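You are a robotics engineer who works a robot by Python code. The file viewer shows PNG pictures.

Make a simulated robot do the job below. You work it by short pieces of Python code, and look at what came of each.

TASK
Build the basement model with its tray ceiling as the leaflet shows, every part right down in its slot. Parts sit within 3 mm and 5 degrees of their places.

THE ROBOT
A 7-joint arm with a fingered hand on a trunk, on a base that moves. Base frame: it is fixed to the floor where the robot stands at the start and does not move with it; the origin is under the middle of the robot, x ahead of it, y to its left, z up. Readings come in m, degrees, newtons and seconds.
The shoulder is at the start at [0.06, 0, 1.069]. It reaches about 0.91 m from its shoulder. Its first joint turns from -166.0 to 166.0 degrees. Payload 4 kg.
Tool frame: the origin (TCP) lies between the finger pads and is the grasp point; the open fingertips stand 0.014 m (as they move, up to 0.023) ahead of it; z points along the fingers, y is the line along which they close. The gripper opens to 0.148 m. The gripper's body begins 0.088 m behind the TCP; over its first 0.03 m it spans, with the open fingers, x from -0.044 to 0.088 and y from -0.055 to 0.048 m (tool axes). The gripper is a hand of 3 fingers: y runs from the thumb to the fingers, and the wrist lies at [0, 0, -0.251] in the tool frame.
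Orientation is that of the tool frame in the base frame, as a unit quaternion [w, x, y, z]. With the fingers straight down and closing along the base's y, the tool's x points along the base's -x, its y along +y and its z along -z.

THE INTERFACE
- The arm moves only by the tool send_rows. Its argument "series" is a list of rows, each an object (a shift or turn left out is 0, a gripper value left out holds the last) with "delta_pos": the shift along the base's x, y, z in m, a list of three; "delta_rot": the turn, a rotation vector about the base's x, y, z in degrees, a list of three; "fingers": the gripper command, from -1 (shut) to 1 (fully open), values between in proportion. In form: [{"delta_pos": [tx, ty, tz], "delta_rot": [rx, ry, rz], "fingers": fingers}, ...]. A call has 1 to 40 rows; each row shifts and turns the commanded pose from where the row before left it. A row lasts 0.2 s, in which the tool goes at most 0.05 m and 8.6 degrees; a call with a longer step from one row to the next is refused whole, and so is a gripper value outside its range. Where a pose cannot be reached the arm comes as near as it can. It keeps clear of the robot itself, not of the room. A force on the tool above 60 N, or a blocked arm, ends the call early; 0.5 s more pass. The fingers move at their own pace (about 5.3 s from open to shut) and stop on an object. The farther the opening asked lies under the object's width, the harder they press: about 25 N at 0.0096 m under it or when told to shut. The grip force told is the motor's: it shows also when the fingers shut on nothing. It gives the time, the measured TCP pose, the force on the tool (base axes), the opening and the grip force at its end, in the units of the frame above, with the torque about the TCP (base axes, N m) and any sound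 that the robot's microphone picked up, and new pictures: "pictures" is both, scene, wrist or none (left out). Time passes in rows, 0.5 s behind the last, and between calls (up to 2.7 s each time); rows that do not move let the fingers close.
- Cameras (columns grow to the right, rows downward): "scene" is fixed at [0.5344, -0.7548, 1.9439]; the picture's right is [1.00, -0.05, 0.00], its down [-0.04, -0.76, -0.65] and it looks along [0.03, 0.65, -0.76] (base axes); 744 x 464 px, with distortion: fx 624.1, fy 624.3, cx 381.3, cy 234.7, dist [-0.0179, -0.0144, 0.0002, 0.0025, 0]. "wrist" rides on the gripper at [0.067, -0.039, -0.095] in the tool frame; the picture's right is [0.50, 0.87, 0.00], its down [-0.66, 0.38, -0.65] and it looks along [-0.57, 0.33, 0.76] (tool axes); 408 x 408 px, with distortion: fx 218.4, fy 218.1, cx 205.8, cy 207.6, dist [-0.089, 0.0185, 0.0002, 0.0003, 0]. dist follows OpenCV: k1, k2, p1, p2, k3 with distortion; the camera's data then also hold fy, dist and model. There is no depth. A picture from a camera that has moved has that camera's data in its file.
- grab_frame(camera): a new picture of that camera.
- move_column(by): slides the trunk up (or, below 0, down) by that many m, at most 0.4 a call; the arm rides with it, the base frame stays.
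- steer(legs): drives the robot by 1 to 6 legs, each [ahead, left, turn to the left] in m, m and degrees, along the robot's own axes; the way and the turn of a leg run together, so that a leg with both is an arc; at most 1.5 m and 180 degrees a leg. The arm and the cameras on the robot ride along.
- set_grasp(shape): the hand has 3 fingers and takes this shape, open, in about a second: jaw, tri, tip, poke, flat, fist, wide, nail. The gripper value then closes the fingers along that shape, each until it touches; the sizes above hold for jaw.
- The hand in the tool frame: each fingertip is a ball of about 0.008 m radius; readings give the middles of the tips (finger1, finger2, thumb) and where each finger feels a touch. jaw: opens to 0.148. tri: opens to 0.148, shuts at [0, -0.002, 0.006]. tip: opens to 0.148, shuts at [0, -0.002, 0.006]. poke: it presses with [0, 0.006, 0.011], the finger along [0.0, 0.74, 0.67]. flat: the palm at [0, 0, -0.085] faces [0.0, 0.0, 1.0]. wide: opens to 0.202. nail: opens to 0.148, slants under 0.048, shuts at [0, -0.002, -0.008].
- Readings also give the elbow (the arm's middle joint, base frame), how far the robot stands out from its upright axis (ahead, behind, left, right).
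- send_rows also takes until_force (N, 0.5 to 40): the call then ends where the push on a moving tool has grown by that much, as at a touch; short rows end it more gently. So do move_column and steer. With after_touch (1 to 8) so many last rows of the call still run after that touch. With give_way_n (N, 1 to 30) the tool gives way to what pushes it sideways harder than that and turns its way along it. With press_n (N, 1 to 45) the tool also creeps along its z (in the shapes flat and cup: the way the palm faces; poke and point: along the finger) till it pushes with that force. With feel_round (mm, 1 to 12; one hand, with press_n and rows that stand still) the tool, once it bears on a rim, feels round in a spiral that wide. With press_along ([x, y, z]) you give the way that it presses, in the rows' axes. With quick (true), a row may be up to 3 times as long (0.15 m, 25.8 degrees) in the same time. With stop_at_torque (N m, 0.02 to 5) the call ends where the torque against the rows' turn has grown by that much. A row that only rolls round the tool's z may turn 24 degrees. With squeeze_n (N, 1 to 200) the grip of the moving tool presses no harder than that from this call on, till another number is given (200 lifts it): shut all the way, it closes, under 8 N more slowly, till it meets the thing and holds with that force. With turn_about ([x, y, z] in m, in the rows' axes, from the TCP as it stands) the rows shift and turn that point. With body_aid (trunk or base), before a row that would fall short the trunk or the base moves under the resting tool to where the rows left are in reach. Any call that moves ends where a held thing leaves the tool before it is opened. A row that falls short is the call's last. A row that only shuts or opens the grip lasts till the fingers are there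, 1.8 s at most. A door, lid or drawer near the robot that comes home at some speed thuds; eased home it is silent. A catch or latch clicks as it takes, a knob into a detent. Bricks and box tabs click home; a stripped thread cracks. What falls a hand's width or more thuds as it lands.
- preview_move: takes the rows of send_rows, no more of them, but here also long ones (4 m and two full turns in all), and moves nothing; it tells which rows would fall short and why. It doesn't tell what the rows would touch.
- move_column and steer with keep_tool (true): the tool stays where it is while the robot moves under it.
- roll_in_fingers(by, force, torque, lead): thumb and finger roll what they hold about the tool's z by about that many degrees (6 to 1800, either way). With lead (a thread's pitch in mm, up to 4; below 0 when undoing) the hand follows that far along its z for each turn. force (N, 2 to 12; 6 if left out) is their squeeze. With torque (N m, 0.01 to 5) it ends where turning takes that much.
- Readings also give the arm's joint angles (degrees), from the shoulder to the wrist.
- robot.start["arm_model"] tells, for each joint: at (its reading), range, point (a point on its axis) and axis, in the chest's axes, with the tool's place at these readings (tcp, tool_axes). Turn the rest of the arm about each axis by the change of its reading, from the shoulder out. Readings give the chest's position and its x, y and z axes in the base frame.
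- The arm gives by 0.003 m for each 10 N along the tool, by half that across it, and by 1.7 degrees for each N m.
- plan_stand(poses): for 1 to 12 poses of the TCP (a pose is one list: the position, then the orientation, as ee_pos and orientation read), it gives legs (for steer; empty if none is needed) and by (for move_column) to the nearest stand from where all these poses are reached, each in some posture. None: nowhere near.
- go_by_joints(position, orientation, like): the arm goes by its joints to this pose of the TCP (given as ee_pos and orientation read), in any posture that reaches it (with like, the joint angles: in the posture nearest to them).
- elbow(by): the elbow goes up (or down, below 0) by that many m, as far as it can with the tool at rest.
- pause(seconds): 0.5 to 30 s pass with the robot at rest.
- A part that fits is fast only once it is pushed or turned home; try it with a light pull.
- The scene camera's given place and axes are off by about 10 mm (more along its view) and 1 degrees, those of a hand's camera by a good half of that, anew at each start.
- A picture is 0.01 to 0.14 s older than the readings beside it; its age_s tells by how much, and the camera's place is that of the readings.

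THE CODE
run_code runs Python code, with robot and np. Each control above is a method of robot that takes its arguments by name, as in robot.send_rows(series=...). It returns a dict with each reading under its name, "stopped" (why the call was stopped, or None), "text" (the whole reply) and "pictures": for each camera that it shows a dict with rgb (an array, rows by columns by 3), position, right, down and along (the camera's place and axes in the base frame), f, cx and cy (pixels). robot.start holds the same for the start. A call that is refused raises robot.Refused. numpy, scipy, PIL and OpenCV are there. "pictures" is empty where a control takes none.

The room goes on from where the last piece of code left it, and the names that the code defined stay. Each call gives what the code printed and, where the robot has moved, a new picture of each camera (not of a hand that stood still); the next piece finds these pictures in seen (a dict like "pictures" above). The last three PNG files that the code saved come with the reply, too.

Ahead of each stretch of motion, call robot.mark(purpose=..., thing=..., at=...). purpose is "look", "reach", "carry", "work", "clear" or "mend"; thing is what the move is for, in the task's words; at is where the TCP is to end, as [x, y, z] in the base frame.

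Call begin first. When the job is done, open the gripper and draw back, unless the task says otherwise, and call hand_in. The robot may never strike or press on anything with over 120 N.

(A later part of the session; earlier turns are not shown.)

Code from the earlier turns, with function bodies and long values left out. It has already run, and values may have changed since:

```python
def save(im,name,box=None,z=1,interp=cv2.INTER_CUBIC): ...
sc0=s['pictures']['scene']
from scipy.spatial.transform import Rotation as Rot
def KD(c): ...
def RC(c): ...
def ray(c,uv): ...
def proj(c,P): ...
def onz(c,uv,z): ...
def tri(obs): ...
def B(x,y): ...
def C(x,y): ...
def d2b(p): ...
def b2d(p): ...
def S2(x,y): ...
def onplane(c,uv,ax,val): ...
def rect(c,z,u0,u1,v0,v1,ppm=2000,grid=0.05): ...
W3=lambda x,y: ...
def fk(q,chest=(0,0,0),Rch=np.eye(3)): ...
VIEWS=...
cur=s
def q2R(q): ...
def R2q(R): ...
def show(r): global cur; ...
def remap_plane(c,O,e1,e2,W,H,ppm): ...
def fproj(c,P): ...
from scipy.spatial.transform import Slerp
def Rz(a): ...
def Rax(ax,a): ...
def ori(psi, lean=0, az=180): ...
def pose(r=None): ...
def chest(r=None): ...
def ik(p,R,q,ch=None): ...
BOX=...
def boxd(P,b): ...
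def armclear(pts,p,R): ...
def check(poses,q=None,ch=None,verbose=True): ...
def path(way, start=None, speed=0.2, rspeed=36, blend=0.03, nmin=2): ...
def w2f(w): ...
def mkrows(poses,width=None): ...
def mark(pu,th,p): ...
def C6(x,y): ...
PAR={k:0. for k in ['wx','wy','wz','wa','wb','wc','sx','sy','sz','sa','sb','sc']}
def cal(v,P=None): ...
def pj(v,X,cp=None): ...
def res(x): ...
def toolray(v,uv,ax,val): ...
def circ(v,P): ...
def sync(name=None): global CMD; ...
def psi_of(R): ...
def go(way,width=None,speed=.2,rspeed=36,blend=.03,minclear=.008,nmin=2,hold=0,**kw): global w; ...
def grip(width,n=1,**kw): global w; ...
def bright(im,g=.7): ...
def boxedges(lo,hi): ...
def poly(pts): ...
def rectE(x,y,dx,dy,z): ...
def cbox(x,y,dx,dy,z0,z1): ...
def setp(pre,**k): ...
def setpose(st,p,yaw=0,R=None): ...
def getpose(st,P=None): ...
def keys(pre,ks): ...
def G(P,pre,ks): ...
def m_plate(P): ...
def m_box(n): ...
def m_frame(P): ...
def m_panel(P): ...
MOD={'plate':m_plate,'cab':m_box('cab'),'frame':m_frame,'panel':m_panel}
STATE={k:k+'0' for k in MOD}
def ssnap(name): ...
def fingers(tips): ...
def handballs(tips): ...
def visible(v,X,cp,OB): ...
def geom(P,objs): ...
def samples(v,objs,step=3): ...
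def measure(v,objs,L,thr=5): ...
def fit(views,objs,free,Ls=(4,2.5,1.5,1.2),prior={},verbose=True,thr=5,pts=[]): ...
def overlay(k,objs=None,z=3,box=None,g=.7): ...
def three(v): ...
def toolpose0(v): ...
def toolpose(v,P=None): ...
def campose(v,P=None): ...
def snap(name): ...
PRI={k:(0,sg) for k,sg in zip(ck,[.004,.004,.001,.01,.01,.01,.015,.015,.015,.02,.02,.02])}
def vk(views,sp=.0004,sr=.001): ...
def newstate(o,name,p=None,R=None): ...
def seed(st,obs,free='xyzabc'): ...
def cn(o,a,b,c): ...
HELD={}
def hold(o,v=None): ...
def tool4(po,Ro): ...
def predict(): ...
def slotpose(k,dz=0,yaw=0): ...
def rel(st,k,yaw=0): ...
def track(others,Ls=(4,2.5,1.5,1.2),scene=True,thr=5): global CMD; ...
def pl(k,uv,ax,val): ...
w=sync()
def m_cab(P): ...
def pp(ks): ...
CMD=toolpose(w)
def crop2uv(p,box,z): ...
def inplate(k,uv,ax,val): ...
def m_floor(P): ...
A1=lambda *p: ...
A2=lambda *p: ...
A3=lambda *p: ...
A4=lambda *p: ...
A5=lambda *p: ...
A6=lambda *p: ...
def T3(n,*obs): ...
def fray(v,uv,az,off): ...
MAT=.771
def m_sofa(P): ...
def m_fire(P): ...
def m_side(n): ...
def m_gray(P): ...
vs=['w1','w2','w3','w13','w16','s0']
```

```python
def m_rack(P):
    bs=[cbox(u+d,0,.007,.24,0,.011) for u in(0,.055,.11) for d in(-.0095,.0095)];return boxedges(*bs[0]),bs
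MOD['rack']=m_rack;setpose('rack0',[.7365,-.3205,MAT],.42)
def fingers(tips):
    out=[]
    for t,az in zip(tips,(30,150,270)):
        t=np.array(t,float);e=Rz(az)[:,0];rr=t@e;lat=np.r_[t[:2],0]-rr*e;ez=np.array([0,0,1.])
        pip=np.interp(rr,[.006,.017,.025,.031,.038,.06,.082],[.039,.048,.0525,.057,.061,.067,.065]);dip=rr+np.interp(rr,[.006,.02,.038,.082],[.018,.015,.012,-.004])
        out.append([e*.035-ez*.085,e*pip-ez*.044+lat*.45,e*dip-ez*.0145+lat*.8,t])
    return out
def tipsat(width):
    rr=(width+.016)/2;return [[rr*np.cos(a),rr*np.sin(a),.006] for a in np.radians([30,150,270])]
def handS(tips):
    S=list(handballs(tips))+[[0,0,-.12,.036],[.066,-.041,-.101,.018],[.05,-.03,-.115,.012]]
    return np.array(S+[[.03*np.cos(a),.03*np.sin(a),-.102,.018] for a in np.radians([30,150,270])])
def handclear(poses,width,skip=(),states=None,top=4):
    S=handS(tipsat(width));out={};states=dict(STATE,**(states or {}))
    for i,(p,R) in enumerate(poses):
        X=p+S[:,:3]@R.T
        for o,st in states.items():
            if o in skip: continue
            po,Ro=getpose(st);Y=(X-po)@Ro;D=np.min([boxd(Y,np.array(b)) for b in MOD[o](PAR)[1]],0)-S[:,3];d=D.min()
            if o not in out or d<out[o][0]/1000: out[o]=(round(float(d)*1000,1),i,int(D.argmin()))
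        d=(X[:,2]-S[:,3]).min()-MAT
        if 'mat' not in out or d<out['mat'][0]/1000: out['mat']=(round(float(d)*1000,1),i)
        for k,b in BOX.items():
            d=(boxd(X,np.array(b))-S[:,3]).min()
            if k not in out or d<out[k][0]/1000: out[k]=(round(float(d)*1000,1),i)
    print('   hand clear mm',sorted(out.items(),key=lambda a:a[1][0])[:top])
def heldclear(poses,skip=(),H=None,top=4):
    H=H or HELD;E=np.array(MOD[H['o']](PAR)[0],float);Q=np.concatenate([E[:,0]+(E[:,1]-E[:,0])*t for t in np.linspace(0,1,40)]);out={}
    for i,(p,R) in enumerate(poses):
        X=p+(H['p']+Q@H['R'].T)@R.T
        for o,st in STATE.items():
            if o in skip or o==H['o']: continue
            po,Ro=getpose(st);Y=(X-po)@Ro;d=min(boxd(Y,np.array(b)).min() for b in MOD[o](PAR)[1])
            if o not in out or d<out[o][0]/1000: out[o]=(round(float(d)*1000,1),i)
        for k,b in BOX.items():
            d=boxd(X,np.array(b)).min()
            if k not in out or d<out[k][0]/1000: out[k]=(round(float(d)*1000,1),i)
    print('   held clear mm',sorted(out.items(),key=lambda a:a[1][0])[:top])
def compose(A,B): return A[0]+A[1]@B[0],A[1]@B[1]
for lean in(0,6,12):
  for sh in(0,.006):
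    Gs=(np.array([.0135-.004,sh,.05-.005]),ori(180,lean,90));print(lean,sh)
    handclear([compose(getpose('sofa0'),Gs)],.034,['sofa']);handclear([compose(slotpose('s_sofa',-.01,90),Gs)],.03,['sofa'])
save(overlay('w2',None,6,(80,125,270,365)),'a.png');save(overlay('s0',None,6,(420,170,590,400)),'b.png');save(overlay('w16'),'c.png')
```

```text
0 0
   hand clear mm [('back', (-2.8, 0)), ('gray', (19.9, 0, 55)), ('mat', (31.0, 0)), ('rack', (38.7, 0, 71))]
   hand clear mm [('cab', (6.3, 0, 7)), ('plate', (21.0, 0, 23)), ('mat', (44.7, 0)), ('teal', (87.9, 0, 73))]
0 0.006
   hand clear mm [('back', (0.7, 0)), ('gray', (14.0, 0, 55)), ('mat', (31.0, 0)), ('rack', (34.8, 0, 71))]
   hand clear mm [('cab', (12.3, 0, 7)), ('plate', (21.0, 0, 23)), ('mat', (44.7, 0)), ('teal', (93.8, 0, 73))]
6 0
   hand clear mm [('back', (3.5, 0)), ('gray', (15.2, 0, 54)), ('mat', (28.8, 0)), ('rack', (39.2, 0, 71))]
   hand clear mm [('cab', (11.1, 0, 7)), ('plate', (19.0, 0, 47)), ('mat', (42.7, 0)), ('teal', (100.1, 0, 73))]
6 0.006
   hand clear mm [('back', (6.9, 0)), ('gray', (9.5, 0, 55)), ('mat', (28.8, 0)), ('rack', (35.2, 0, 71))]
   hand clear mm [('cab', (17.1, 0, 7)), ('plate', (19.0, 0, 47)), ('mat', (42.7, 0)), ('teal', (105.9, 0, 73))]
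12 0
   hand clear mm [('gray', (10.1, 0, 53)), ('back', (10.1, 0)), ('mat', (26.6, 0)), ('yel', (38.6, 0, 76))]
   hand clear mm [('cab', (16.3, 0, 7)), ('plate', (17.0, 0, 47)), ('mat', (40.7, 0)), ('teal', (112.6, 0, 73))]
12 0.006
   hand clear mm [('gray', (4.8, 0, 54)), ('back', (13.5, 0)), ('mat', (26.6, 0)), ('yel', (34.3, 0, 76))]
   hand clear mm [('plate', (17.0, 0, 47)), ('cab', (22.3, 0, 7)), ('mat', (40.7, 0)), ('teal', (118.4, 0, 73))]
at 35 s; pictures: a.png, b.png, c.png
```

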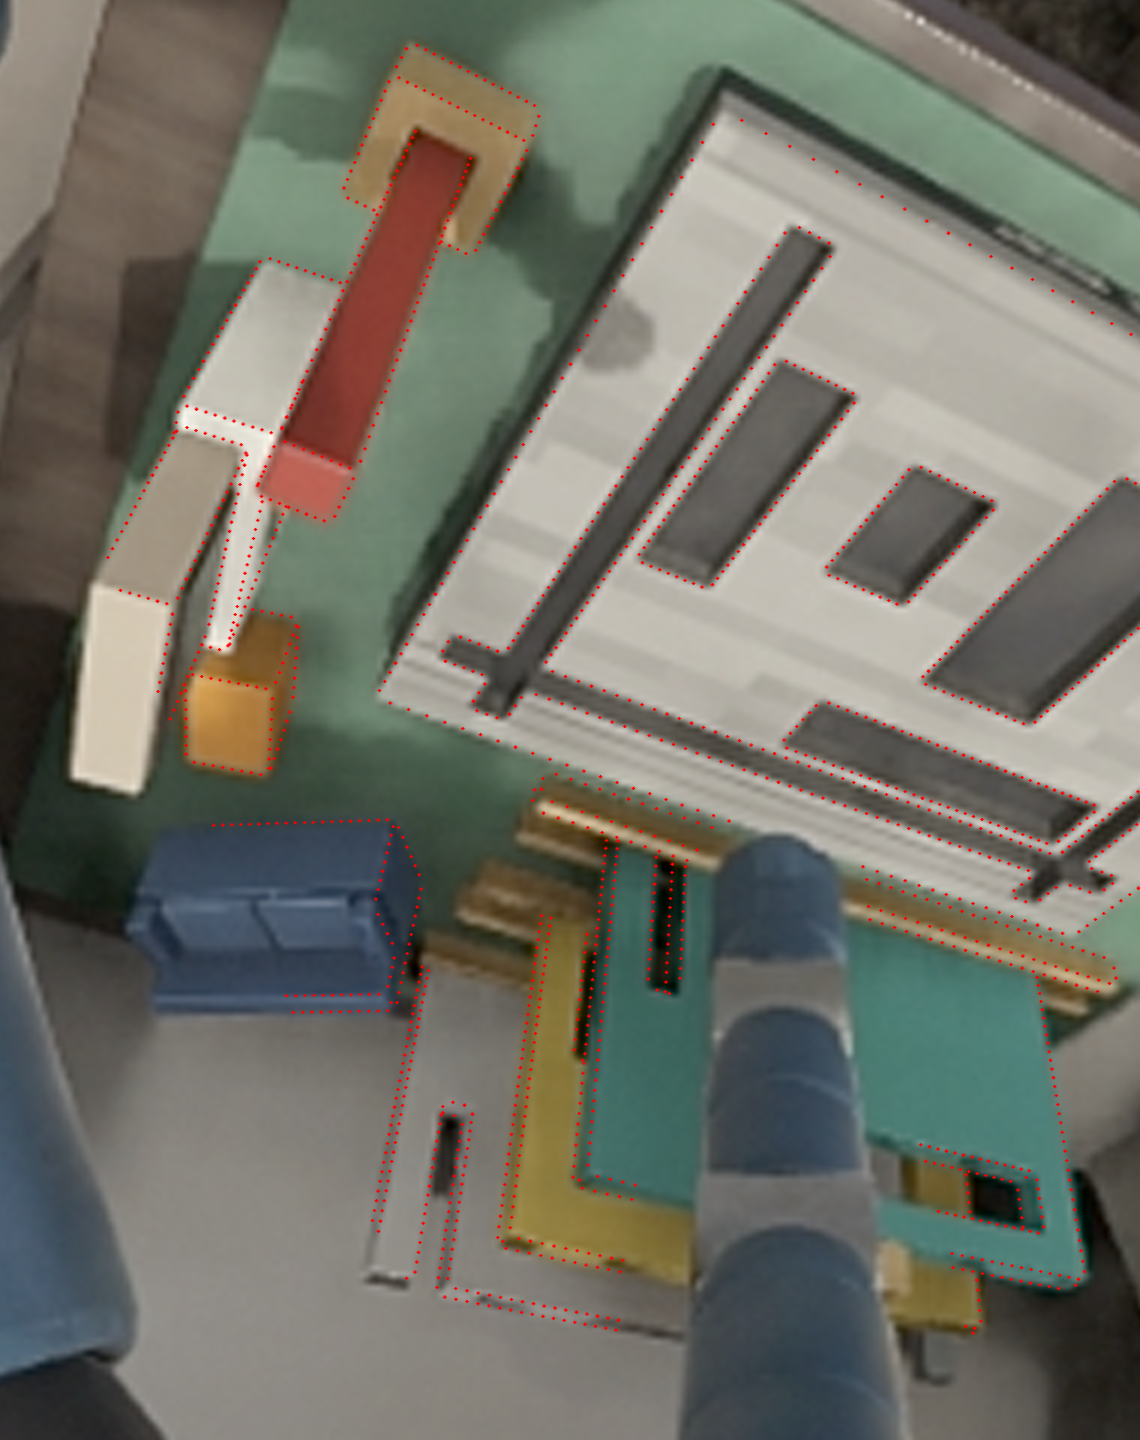

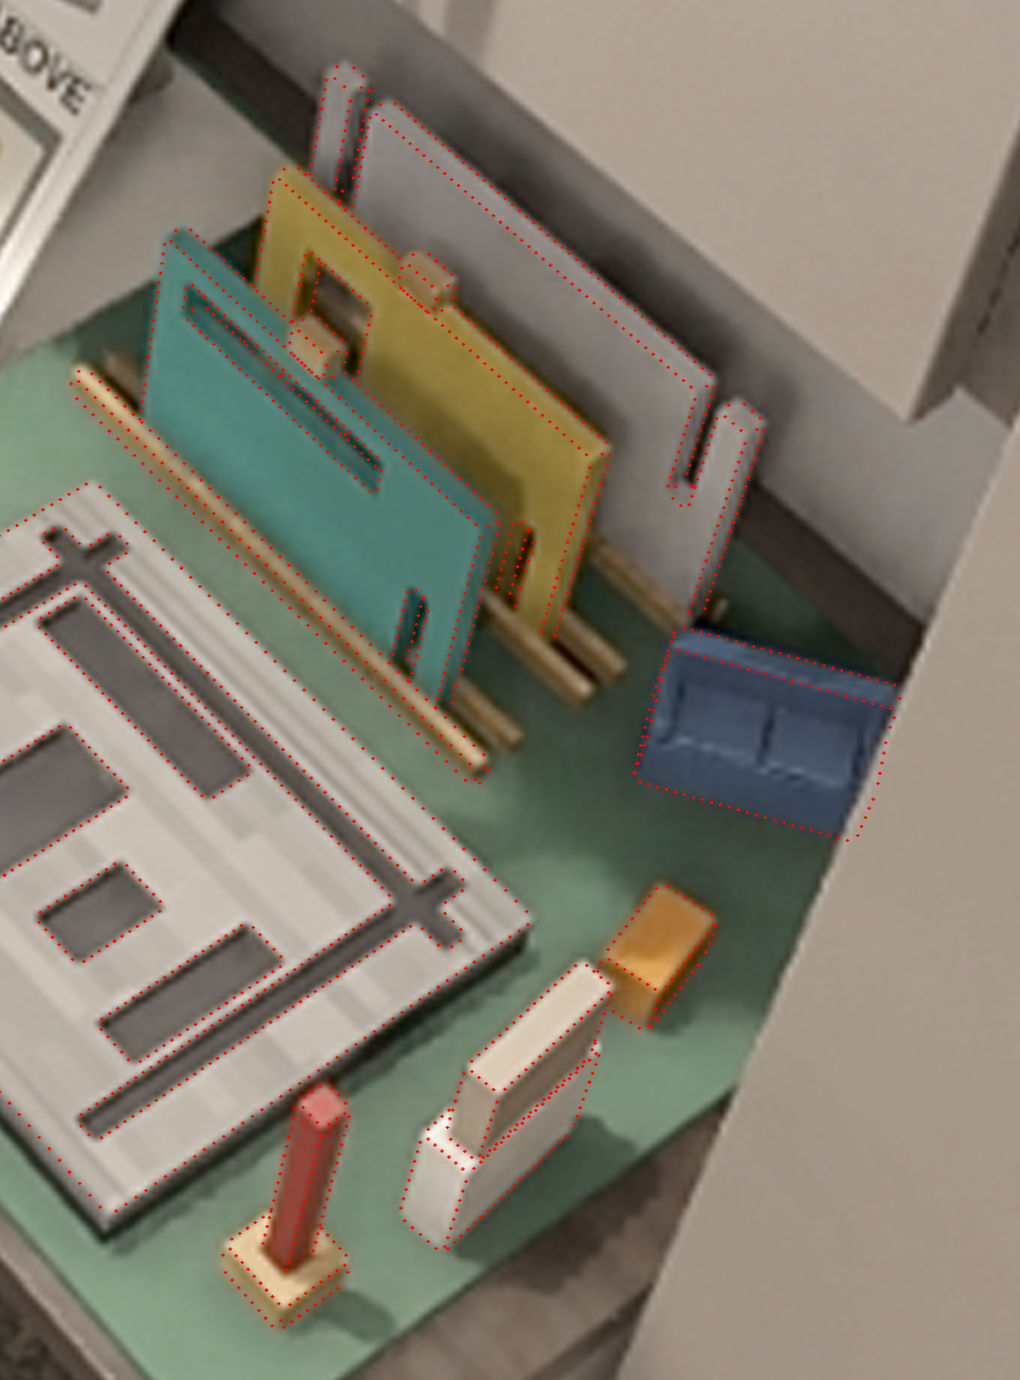

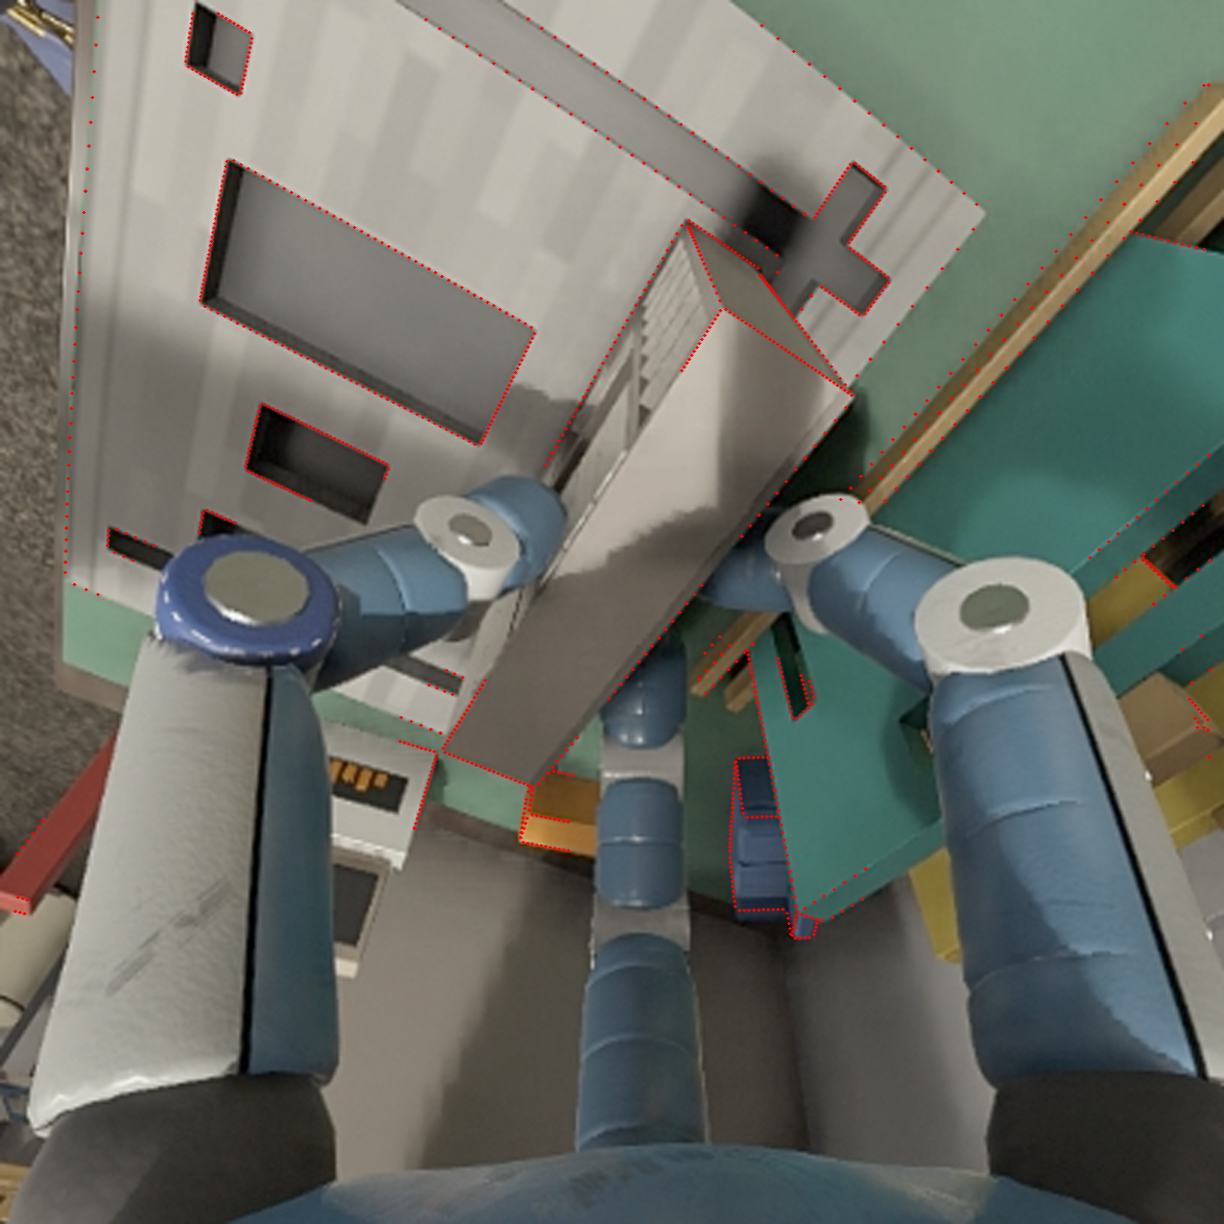

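```python
print(pl('w16',W3(785,927),2,.769),pl('w1',W3(250,708),2,.769),pl('w1',W3(465,778),2,.769),pl('s0',S2(1145,548),2,.769))
BOX['back']=([.916,-1,0],[1.2,1,2.4])
mark('clear','cabinet',CMD[0]+[0,0,.03])
newstate('cab','cabF',*slotpose('s_cab',-.01))
grip(.042,n=0)
GS=(np.array([.0135-.004,0,.05-.005]),ori(180,10,90));Tg=compose(getpose('sofa0'),GS)
up=lambda T,d:(T[0]+[0,0,d],T[1])
way=[up(CMD,.031),([.735,-.465,.905],ori(-80,8,140)),(Tg[0]+[0,0,.04],Tg[1])]
ps=path(way,rspeed=40,blend=.015);check(ps);handclear(ps,.042,top=6)
```

```text
[ 0.9111 -0.5957  0.769 ] [ 0.9178 -0.6193  0.769 ] [ 0.9119 -0.4188  0.769 ] [ 0.9196 -0.485   0.769 ]
t 36.1 stopped: None | desk tcp [ 0.6425 -0.3491  0.8826] psi 0.41 z [-0.0418  0.0181 -0.999 ] F [ 1.6  0.2 -0.2] T [ 0.03 -0.01  0.  ] w 0.0434 g 0.0
   q [38.7, 15.1, 40.2, 99.8, -9.2, 71.3, 3.8] elbow [ 0.3391 -0.3728  1.2181] chest [ 0.1749 -0.3178  0.8987] tips [[0.0248, 0.0151, 0.0054], [-0.0251, 0.0133, 0.0058], [0.0004, -0.0294, 0.0058]]
    {'mean force': [-0.09, 0.32, -0.16], "joints allow a turn about the tool's z of": [170.0, -220.0]}
   w17 true [ 0.643  -0.3481  0.8827]
check: n 21 ik err 0.0000 clear (np.float64(0.005), 'cupboard', 5) q end [ 18.  43.   8.  57. -12.  73. 136.] elbow [ 0.48  -0.39   1.121] wrist [ 0.798 -0.456  1.103]
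   hand clear mm [('cab', (0.7, 0, 47)), ('gray', (3.9, 18, 58)), ('teal', (7.3, 7, 23)), ('back', (13.8, 20)), ('yel', (15.3, 15, 60)), ('sofa', (19.8, 20, 47))]
at 36 s; pictures: scene, wrist
```

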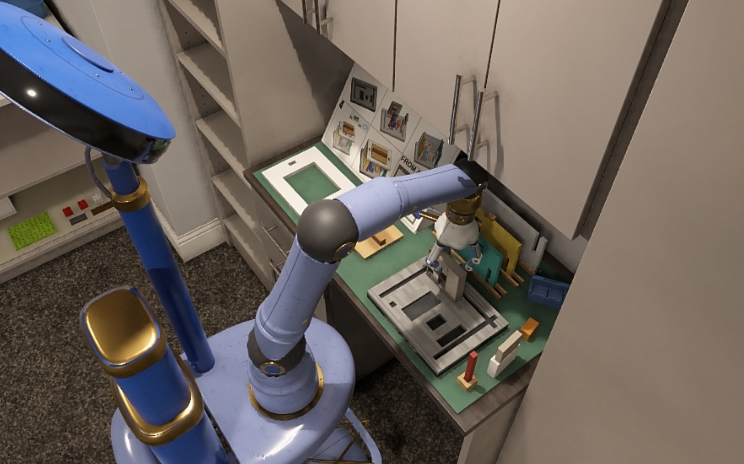

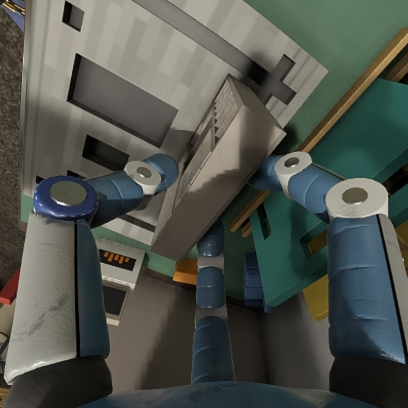

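```python
fit([w['name']],['cab','plate'],keys('cabF','xyzabc')+vk([w['name']]),Ls=(3,2,1.5,1.2),prior=PRI);rel('cabF','s_cab');setpose('cabF',slotpose('s_cab',-.01)[0],.42)
BOX['back']=([.913,-1,0],[1.2,1,2.4])
def mkrows(poses,width=None):
    rows=[];p0,Ra=CMD
    if width is not None and not isinstance(width,dict): width={0:width}
    for i,(p,R) in enumerate(poses):
        row={'delta_pos':d2b(p-p0).tolist(),'delta_rot':d2b(np.degrees(Rot.from_matrix(R@Ra.T).as_rotvec())).tolist()}
        if width and i in width: row['fingers']=w2f(width[i])
        rows.append(row);p0,Ra=p,R
    return rows
CMD=toolpose(w)
way=[(CMD[0]+[.002,0,.027],CMD[1]),([.645,-.39,.908],ori(-12,0)),([.70,-.48,.90],ori(-70,7,140)),(Tg[0]+[-.004,-.012,.04],Tg[1])]
ps=path(way,rspeed=40,blend=.012);check(ps);handclear(ps[1:6],.042);handclear(ps[6:],.034,top=6)
```

```text
cabF.x=638.63(0.92) cabF.y=-347.19(0.36) cabF.z=784.74(0.26) cabF.a=-0.11(0.19) cabF.b=-0.32(0.48) cabF.c=0.40(0.12) w17.x=0.03(0.11) w17.y=0.52(0.09) w17.z=-0.02(0.11) w17.a=0.00(0.05) w17.b=0.01(0.05) w17.c=0.01(0.03)
  res: w17/cab:106,0.09 w17/plate:357,0.12
   cabF vs slot: mm [  1.16  -0.5  -10.01] deg [-0.11 -0.32 -0.02]
check: n 21 ik err 0.0000 clear (np.float64(0.009), 'back', 20) q end [ 19.  43.   8.  57. -12.  73. 135.] elbow [ 0.478 -0.396  1.122] wrist [ 0.794 -0.468  1.103]
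   hand clear mm [('cab', (0.8, 3, 71)), ('teal', (30.6, 4, 19)), ('yel', (79.1, 4, 14)), ('fire', (90.3, 4, 39))]
   hand clear mm [('back', (14.8, 14)), ('cab', (15.3, 0, 68)), ('gray', (17.0, 12, 55)), ('sofa', (21.5, 14, 71)), ('teal', (25.7, 7, 59)), ('yel', (28.2, 9, 57))]
at 36 s; pictures: none, as the robot has not moved
```

```python
way=[(CMD[0]+[.001,0,.032],ori(0.4,1,0)),([.643,-.39,.913],ori(-12,3,160)),([.70,-.48,.90],ori(-70,7,140)),(Tg[0]+[-.004,-.012,.04],Tg[1])]
ps=path(way,rspeed=40,blend=.008)
for i in range(1,6): handclear(ps[i:i+1],.043,top=1)
mark('reach','sofa',Tg[0])
go(way,width={7:.034},rspeed=40,blend=.008,minclear=.003)
hv=w['name']
fit(['w1','w2','s0',hv],['sofa'],keys('sofa0','xyzc')+keys('sofa','h t ha')+vk([hv]),Ls=(3,2,1.5,1.2),prior=PRI)
save(overlay(hv,g=.6),'a.png')
```

```text
hand clear mm [('cab', (11.4, 0, 47))]
   hand clear mm [('cab', (11.5, 0, 71))]
   hand clear mm [('cab', (6.2, 0, 71))]
   hand clear mm [('cab', (3.1, 0, 71))]
   hand clear mm [('cab', (6.0, 0, 71))]
check: n 21 ik err 0.0000 clear (np.float64(0.008), 'cupboard', 1) q end [ 20.  43.   8.  57. -13.  73. 135.] elbow [ 0.477 -0.396  1.122] wrist [ 0.794 -0.468  1.103]
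t 40.8 stopped: None | desk tcp [ 0.8196 -0.5053  0.8544] psi -144.89 z [ 0.0971 -0.1434 -0.9849] F [ 0.1 -0.9  0. ] T [ 0.   -0.01 -0.03] w 0.0344 g 0.1
   q [18.8, 42.8, 6.7, 57.1, -11.6, 73.1, 133.7] elbow [ 0.477  -0.3908  1.1199] chest [ 0.175  -0.3179  0.8982] tips [[0.022, 0.012, 0.0054], [-0.0214, 0.0127, 0.0063], [-0.0004, -0.025, 0.0053]]
    {"joints allow a turn about the tool's z of": [40.0, -320.0]}
   w18 true [ 0.82  -0.505  0.855] err mm [ 0.7 -1.6 -1. ] deg [-0.03  0.13  0.21]
sofa0.x=815.38(0.46) sofa0.y=-496.87(0.36) sofa0.z=772.32(0.73) sofa0.c=34.15(0.57) sofa.h=49.00(0.73) sofa.t=11.36(0.66) sofa.ha=37.48(1.43) w18.x=0.07(0.38) w18.y=0.04(0.36) w18.z=-0.02(0.39) w18.a=0.00(0.06) w18.b=-0.00(0.06) w18.c=0.01(0.06)
  res: w1/sofa:48,0.16 w2/sofa:35,0.20 s0/sofa:45,0.12 w18/sofa:14,0.39
at 41 s; pictures: scene, wrist, a.png
```

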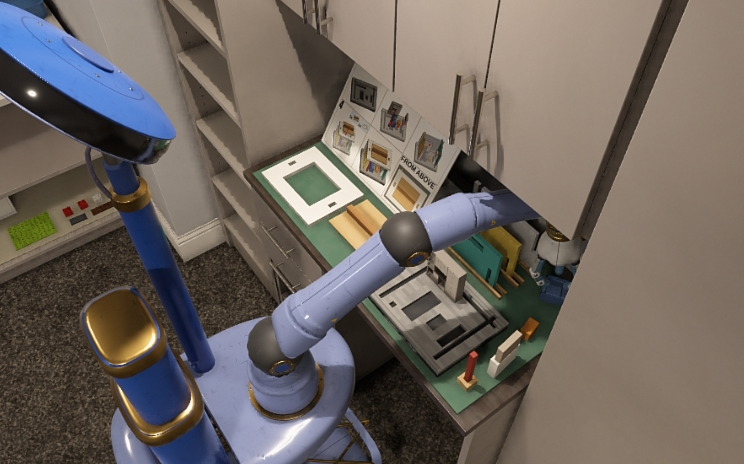

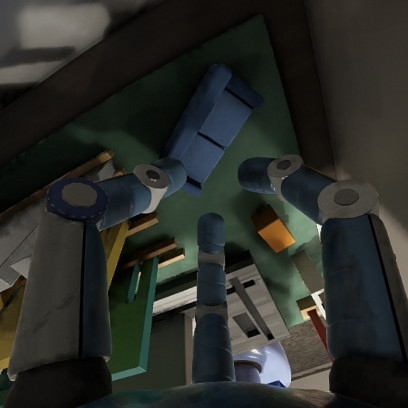

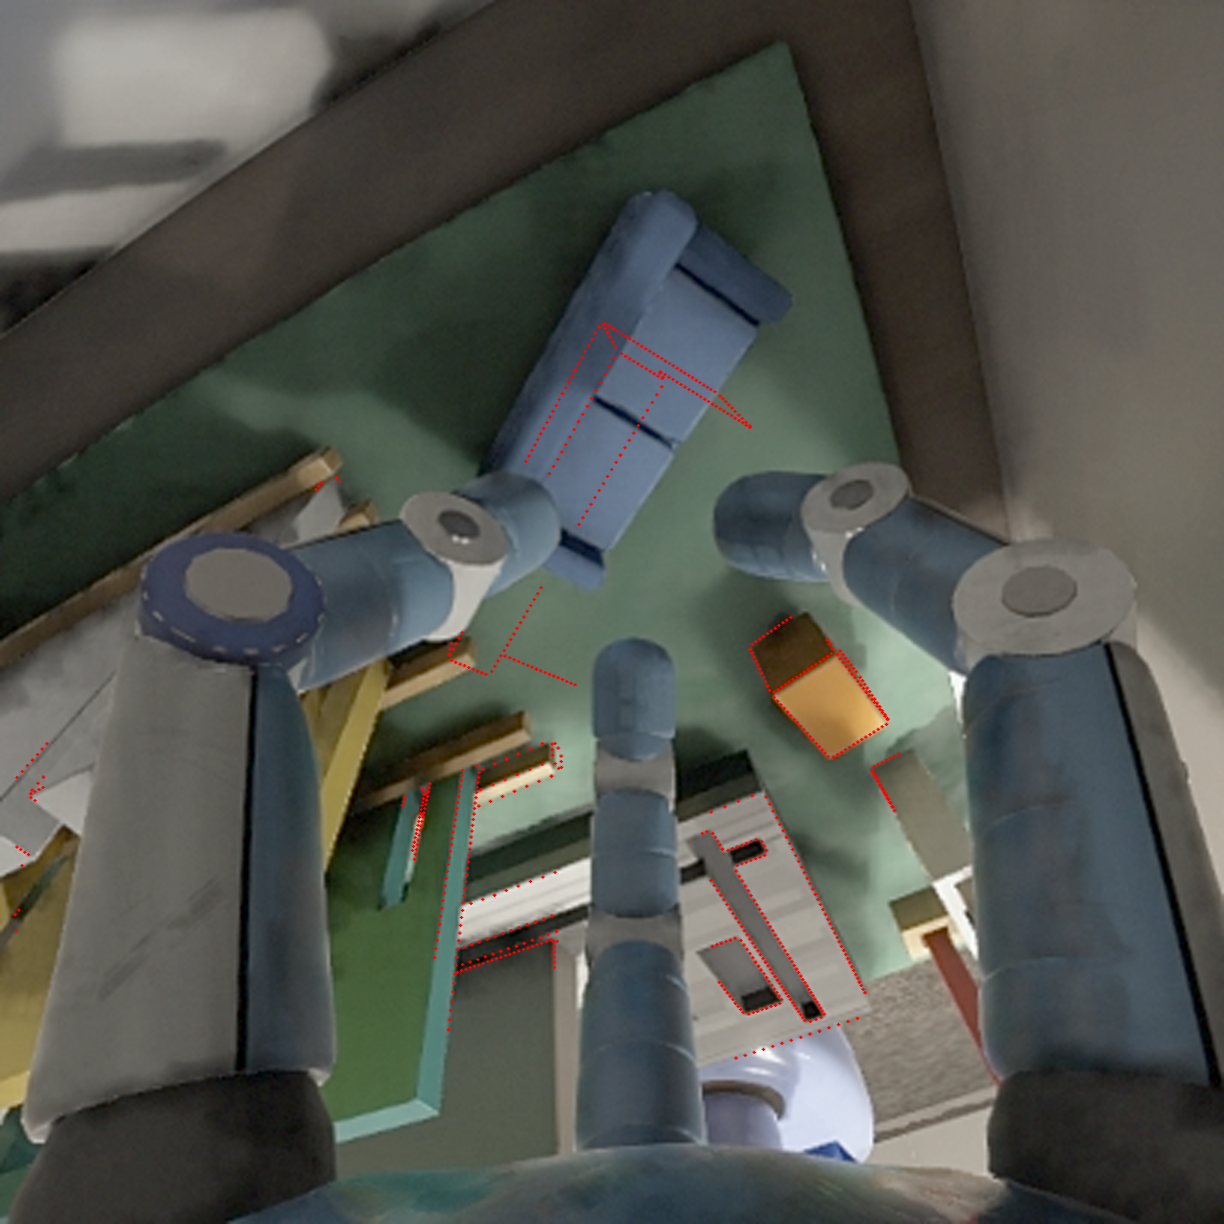

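```python
ssnap('sw18')
save(np.hstack([bright(VIEWS[k]['rgb'],.6)[215:345,490:590] for k in('s0','sw16','sw18')]),'a.png',None,5)
save(bright(w['rgb'],.55),'b.png',(130,40,300,230),7)
print(cur['text'])
```

```text
time: 40.8
ee_pos: [0.9626, 0.0226, 0.8544]
orientation: [0.018, 0.978, -0.189, 0.085]
ft_force: [0.6, -0.7, 0.0]
ft_torque: [0.01, -0.01, -0.03]
width: 0.0344
grip_force: 0.1
shape: jaw
fingertips: [[0.022, 0.012, 0.0054], [-0.0214, 0.0127, 0.0063], [-0.0004, -0.025, 0.0053]]
joint angles: [18.8, 42.8, 6.7, 57.1, -11.6, 73.1, 133.7]
elbow: [0.6129, -0.068, 1.1199]
joints allow a turn about the tool's z of: [40.0, -320.0]
trunk travel left (down, up): [-0.334, 0.256]
robot x, y, heading: [0.3194, -0.1733, 33.3]
stands out: [0.731, 0.348, 0.333, 0.319]
chest position: [0.3199, -0.1713, 0.8982]
chest axes: [[0.8356, 0.5493, -0.0002], [-0.5493, 0.8356, 0.0001], [0.0002, 0.0, 1.0]]
at 41 s; pictures: a.png, b.png
```

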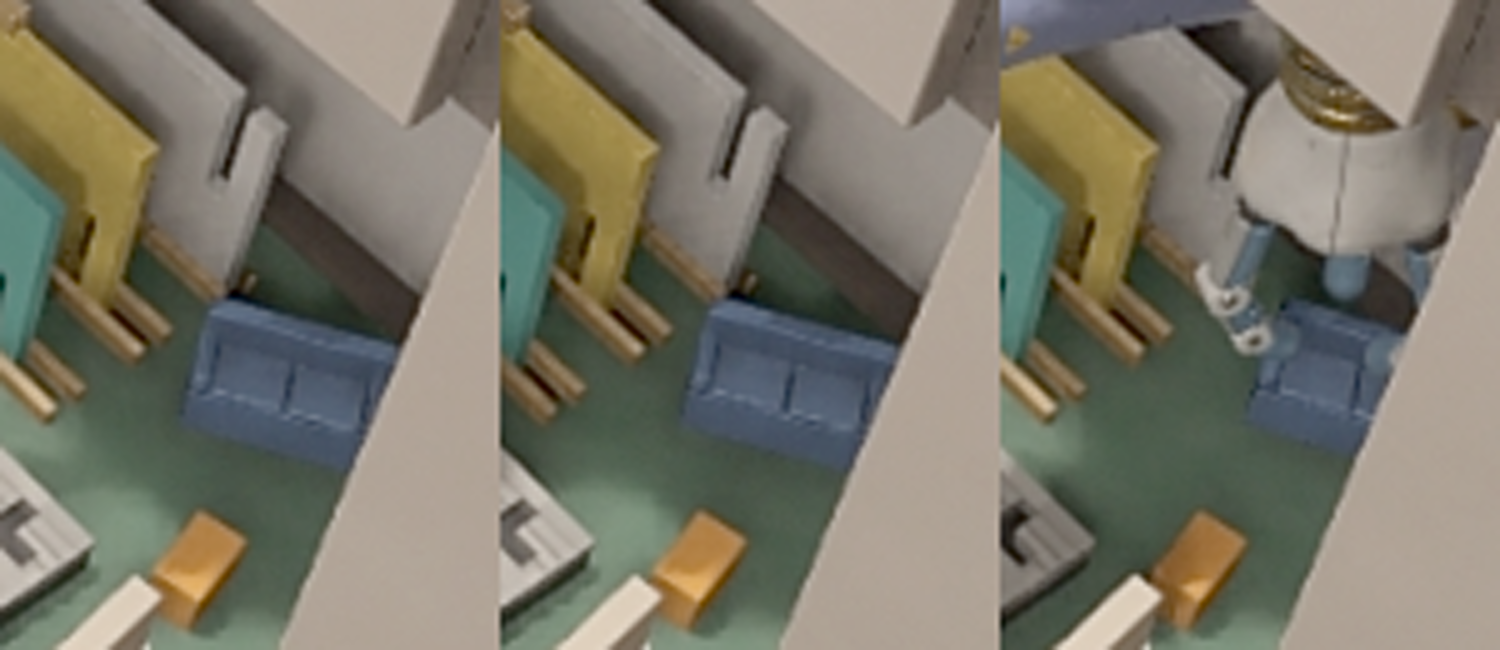

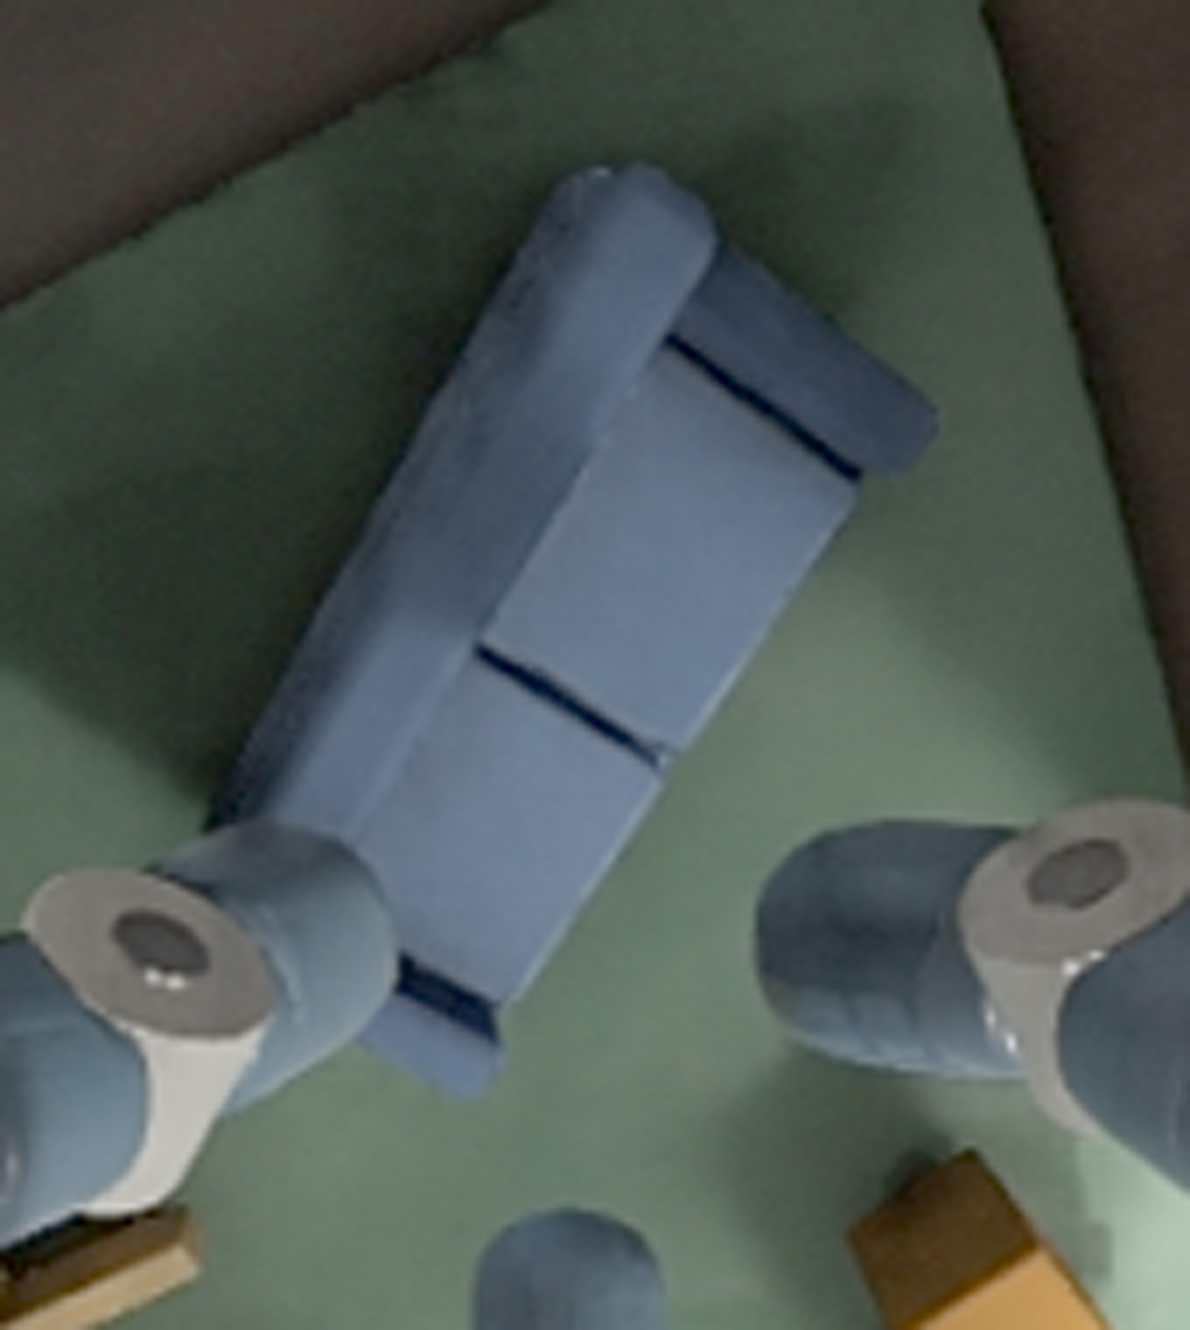

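```python
newstate('sofa','sofa1',[.84,-.52,MAT],Rz(32));w['st']['sofa']='sofa1';VIEWS['sw18']['st']['sofa']='sofa1'
setp('sofa',h=.05,t=.011,ha=.036,hs=.028)
Bq=lambda *p:crop2uv(p,(130,40),7)
seed('sofa1',[('w18',[-.0185,0,.028],Bq(672,768)),('w18',[-.0185,-.035,.028],Bq(863,480)),('w18',[-.0185,.035,.028],Bq(505,1018)),('sw18',[-.019,.042,0],crop2uv((1247-1000,415),(490,215),5)),('sw18',[-.0185,0,.028],crop2uv((1350-1000,408),(490,215),5))],'xyc')
def inobj(k,o,uv,ax,val):
    c=cal(k);p,R=getpose(VIEWS[k]['st'][o]);d=b2d(ray(c,uv))@R;o_=(b2d(c['position'])-p)@R
    return o_+d*(val-o_[ax])/d[ax]
print(T3('gap',('w18',Bq(672,768)),('sw18',crop2uv((350,408),(490,215),5))))
for p,z in[((665,170),.048),((715,215),.048),((718,245),.048),((665,335),.048),((478,648),.048),((360,835),.048),((550,195),.003),((230,790),.003),((925,395),.034),((935,430),.034),((450,1100),.034),((500,1070),.034)]: print(p,inobj('w18','sofa',Bq(*p),2,z)*1000)
save(overlay('w18',['sofa'],7,(130,40,300,230),.55),'a.png')
print('back wall',pl('w18',W3(0,338),2,.769),pl('w18',W3(495,0),2,.769),'right',pl('w18',W3(910,0),2,.769),pl('w18',W3(1008,530),2,.769))
for lean in(10,18,25):
    Gs=(np.array([.0135-.004,0,.05-.004]),ori(180,lean,90));print(lean);T=compose(getpose('sofa1'),Gs)
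    handclear([T],.034,['sofa']);check([T]);handclear([compose(slotpose('s_sofa',-.01,90),Gs)],.03,['sofa'])
```

```text
seed {'sofa1.x': 0.8387, 'sofa1.y': -0.5148, 'sofa1.c': 0.5679} res [-0.4 -0.2  0.6 -0.7 -0.9  0.3 -1.4  1.7 -0.7  1.7]
gap [ 0.8244 -0.5245  0.804 ] 0.3
[ 0.8244 -0.5245  0.804 ]
(665, 170) [ 16.065  -43.3119  48.    ]
(715, 215) [ 10.8225 -42.8864  48.    ]
(718, 245) [  9.3493 -41.2379  48.    ]
(665, 335) [  9.1924 -33.3335  48.    ]
(478, 648) [ 8.9662 -3.2376 48.    ]
(360, 835) [ 9.4653 17.3937 48.    ]
(550, 195) [ 19.8263 -40.4365   3.    ]
(230, 790) [18.6917 34.1945  3.    ]
(925, 395) [-16.8993 -43.3544  34.    ]
(935, 430) [-19.6961 -41.4711  34.    ]
(450, 1100) [-17.1152  44.1711  34.    ]
(500, 1070) [-20.0743  38.0018  34.    ]
back wall [ 0.9247 -0.3763  0.769 ] [ 0.9267 -0.5294  0.769 ] right [ 0.8887 -0.6181  0.769 ] [ 0.7354 -0.6195  0.769 ]
10
   hand clear mm [('back', (-11.8, 0)), ('mat', (28.3, 0)), ('gray', (35.9, 0, 77)), ('wallR', (53.4, 0))]
check: n 1 ik err 0.0001 clear (np.float64(-0.018), 'back', 0) q end [ 18.  51.   6.  49. -12.  73. 136.] elbow [ 0.507 -0.398  1.083] wrist [ 0.823 -0.473  1.064]
   hand clear mm [('cab', (15.3, 0, 7)), ('plate', (18.6, 0, 47)), ('mat', (42.4, 0)), ('teal', (108.7, 0, 73))]
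18
   hand clear mm [('back', (-3.2, 0)), ('gray', (23.4, 0, 77)), ('mat', (25.6, 0)), ('yel', (45.9, 0, 76))]
check: n 1 ik err 0.0000 clear (np.float64(-0.009), 'back', 0) q end [ 14.  45.   3.  61. -17.  62. 142.] elbow [ 0.491 -0.38   1.111] wrist [ 0.805 -0.444  1.055]
   hand clear mm [('plate', (16.1, 0, 47)), ('cab', (22.8, 0, 7)), ('mat', (39.9, 0)), ('teal', (125.5, 0, 73))]
25
   hand clear mm [('back', (4.6, 0)), ('gray', (12.7, 0, 77)), ('mat', (23.4, 0)), ('yel', (35.4, 0, 72))]
check: n 1 ik err 0.0000 clear (np.float64(-0.001), 'back', 0) q end [ 10.  41.  -1.  70. -22.  53. 148.] elbow [ 0.48  -0.362  1.127] wrist [ 0.79  -0.42   1.044]
   hand clear mm [('plate', (14.1, 0, 47)), ('cab', (29.8, 0, 7)), ('mat', (37.9, 0)), ('teal', (135.4, 0, 7))]
at 41 s; pictures: a.png
```

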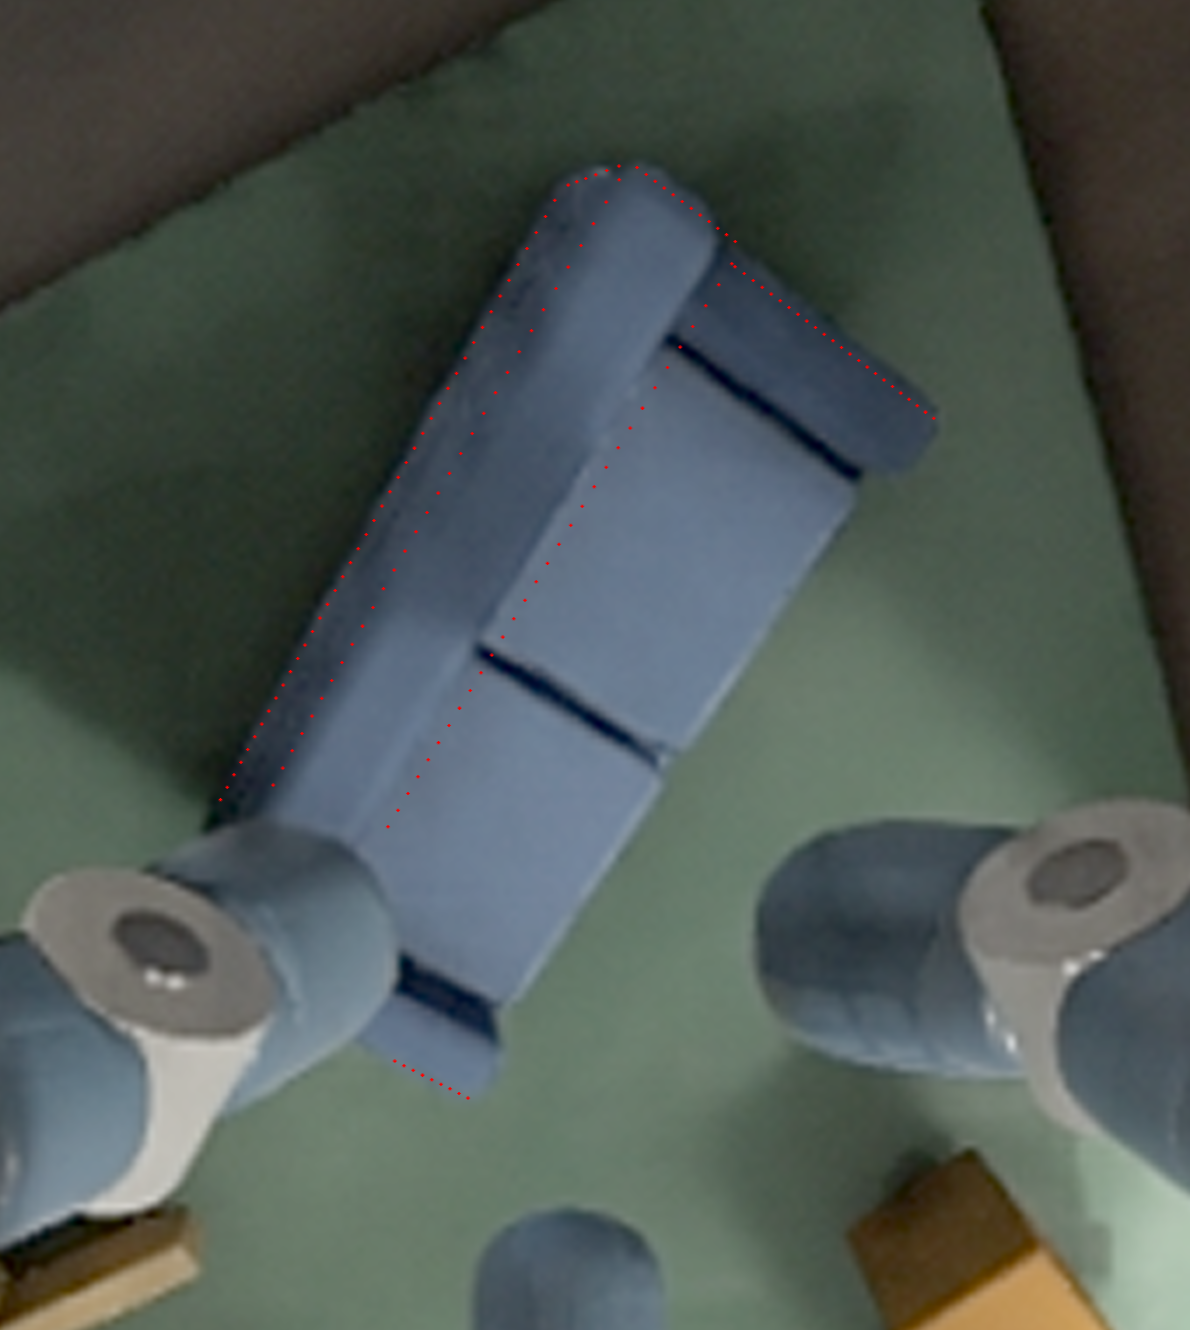

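```python
BOX['back']=([.922,-1,0],[1.2,1,2.4]);BOX['wallR']=([.6,-1.5,0],[1.2,-.617,2.4])
setp('sofa',hs=.033,ha=.04,h=.052)
def tripod(R,planes,rb=.007):
    # planes: for finger1, finger2, thumb: (axis, sign, value); gives TCP xy and radius at first touch
    A=[];b=[]
    for az,(ax,sg,val) in zip((30,150,270),planes):
        e=R@Rz(az)[:,0];row=[0,0,e[ax]];row[ax]=1;A.append(row);b.append(val+sg*rb-(R@[0,0,.006])[ax])
    return np.linalg.solve(A,b)
seed('sofa1',[('w18',[-.0185,0,.032],Bq(672,768)),('w18',[-.0185,-.034,.032],Bq(863,480)),('w18',[-.0185,.034,.032],Bq(505,1018)),('sw18',[-.019,.042,0],crop2uv((1247-1000,415),(490,215),5)),('sw18',[-.0185,0,.032],crop2uv((1350-1000,408),(490,215),5))],'xyc')
Rg=ori(-90,13,210);x,y,rr=tripod(Rg,[(0,1,.019),(0,-1,-.019),(1,1,.042)]);print(x,y,rr,2*rr-.016)
GS=(np.array([x,y,.023+rr*np.sin(np.radians(13))+.006]),Rg);Tg=compose(getpose('sofa1'),GS)
print([GS[0]+Rg@t for t in tipsat(2*rr-.016)])
handclear([Tg],.06,top=6);Tp=compose(slotpose('s_sofa',-.01,90),GS);handclear([Tp],.056,['sofa'])
CMD=toolpose(w);way=[(Tg[0]+[0,0,.04],Tg[1])]
ps=path(way,rspeed=40);check(ps);handclear(ps,.06,top=6)
```

```text
seed {'sofa1.x': 0.8399, 'sofa1.y': -0.5147, 'sofa1.c': 0.5699} res [-0.3 -0.1  0.5 -0.5 -0.7  0.3 -1.   1.4  0.   0.4]
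-0.0013387396647202374 0.017910658668030023 0.030610625254477306 0.04522125050895461
[array([0.026 , 0.0031, 0.0335]), array([-0.026 ,  0.0037,  0.0232]), array([-0.0005,  0.049 ,  0.0335])]
   hand clear mm [('sofa', (5.2, 0, 47)), ('mat', (13.5, 0)), ('gray', (19.6, 0, 73)), ('back', (25.3, 0)), ('rack', (28.3, 0, 71)), ('yel', (38.3, 0, 55))]
   hand clear mm [('plate', (3.9, 0, 47)), ('mat', (27.7, 0)), ('cab', (34.2, 0, 7)), ('post', (120.1, 0, 31))]
check: n 13 ik err 0.0001 clear (np.float64(0.013), 'back', 3) q end [ 33.  55.  30.  41. -12.  85.  43.] elbow [ 0.491 -0.461  1.067] wrist [ 0.803 -0.55   1.091]
   hand clear mm [('gray', (3.7, 4, 55)), ('sofa', (16.0, 9, 23)), ('back', (20.0, 2)), ('yel', (29.0, 8, 55)), ('wallR', (43.6, 12)), ('mat', (53.5, 12))]
at 41 s; pictures: none, as the robot has not moved
```

```python
mid=lambda A,B,t=.5:Slerp([0,1],Rot.from_matrix([A,B]))(t).as_matrix()
way=[([.826,-.513,.856],mid(CMD[1],Tg[1])),(Tg[0]+[0,0,.038],Tg[1])]
ps=path(way,rspeed=40);handclear(ps[:7],.034);handclear(ps[7:],.06)
mark('reach','sofa',Tg[0])
go(way,width={6:.06},rspeed=40)
save(overlay(w['name'],g=.6),'a.png')
```

```text
hand clear mm [('sofa', (18.1, 0, 71)), ('gray', (18.8, 3, 55)), ('back', (19.4, 2)), ('yel', (49.4, 6, 55))]
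   hand clear mm [('sofa', (15.8, 3, 23)), ('gray', (20.0, 0, 57)), ('back', (25.3, 5)), ('yel', (34.1, 2, 55))]
check: n 13 ik err 0.0001 clear (np.float64(0.012), 'back', 3) q end [ 33.  55.  30.  42. -11.  85.  43.] elbow [ 0.491 -0.461  1.067] wrist [ 0.803 -0.55   1.089]
t 43.8 stopped: None | desk tcp [ 0.8275 -0.4998  0.8471] psi -56.75 z [ 0.1041  0.2023 -0.9738] F [ 0.1  0.  -0.4] T [ 0.   -0.01 -0.02] w 0.0595 g 0.0
   q [33.4, 54.0, 30.1, 42.6, -11.2, 84.6, 43.4] elbow [ 0.4905 -0.46    1.068 ] chest [ 0.1754 -0.3176  0.899 ] tips [[0.0326, 0.0189, 0.0056], [-0.033, 0.0193, 0.006], [0.0001, -0.0387, 0.0068]]
    {"joints allow a turn about the tool's z of": [140.0, -230.0]}
   w19 true [ 0.8278 -0.4991  0.8468] err mm [-1.4  1.2  1.9] deg [ 0.1 -0.  -0.1]
at 44 s; pictures: scene, wrist, a.png
```

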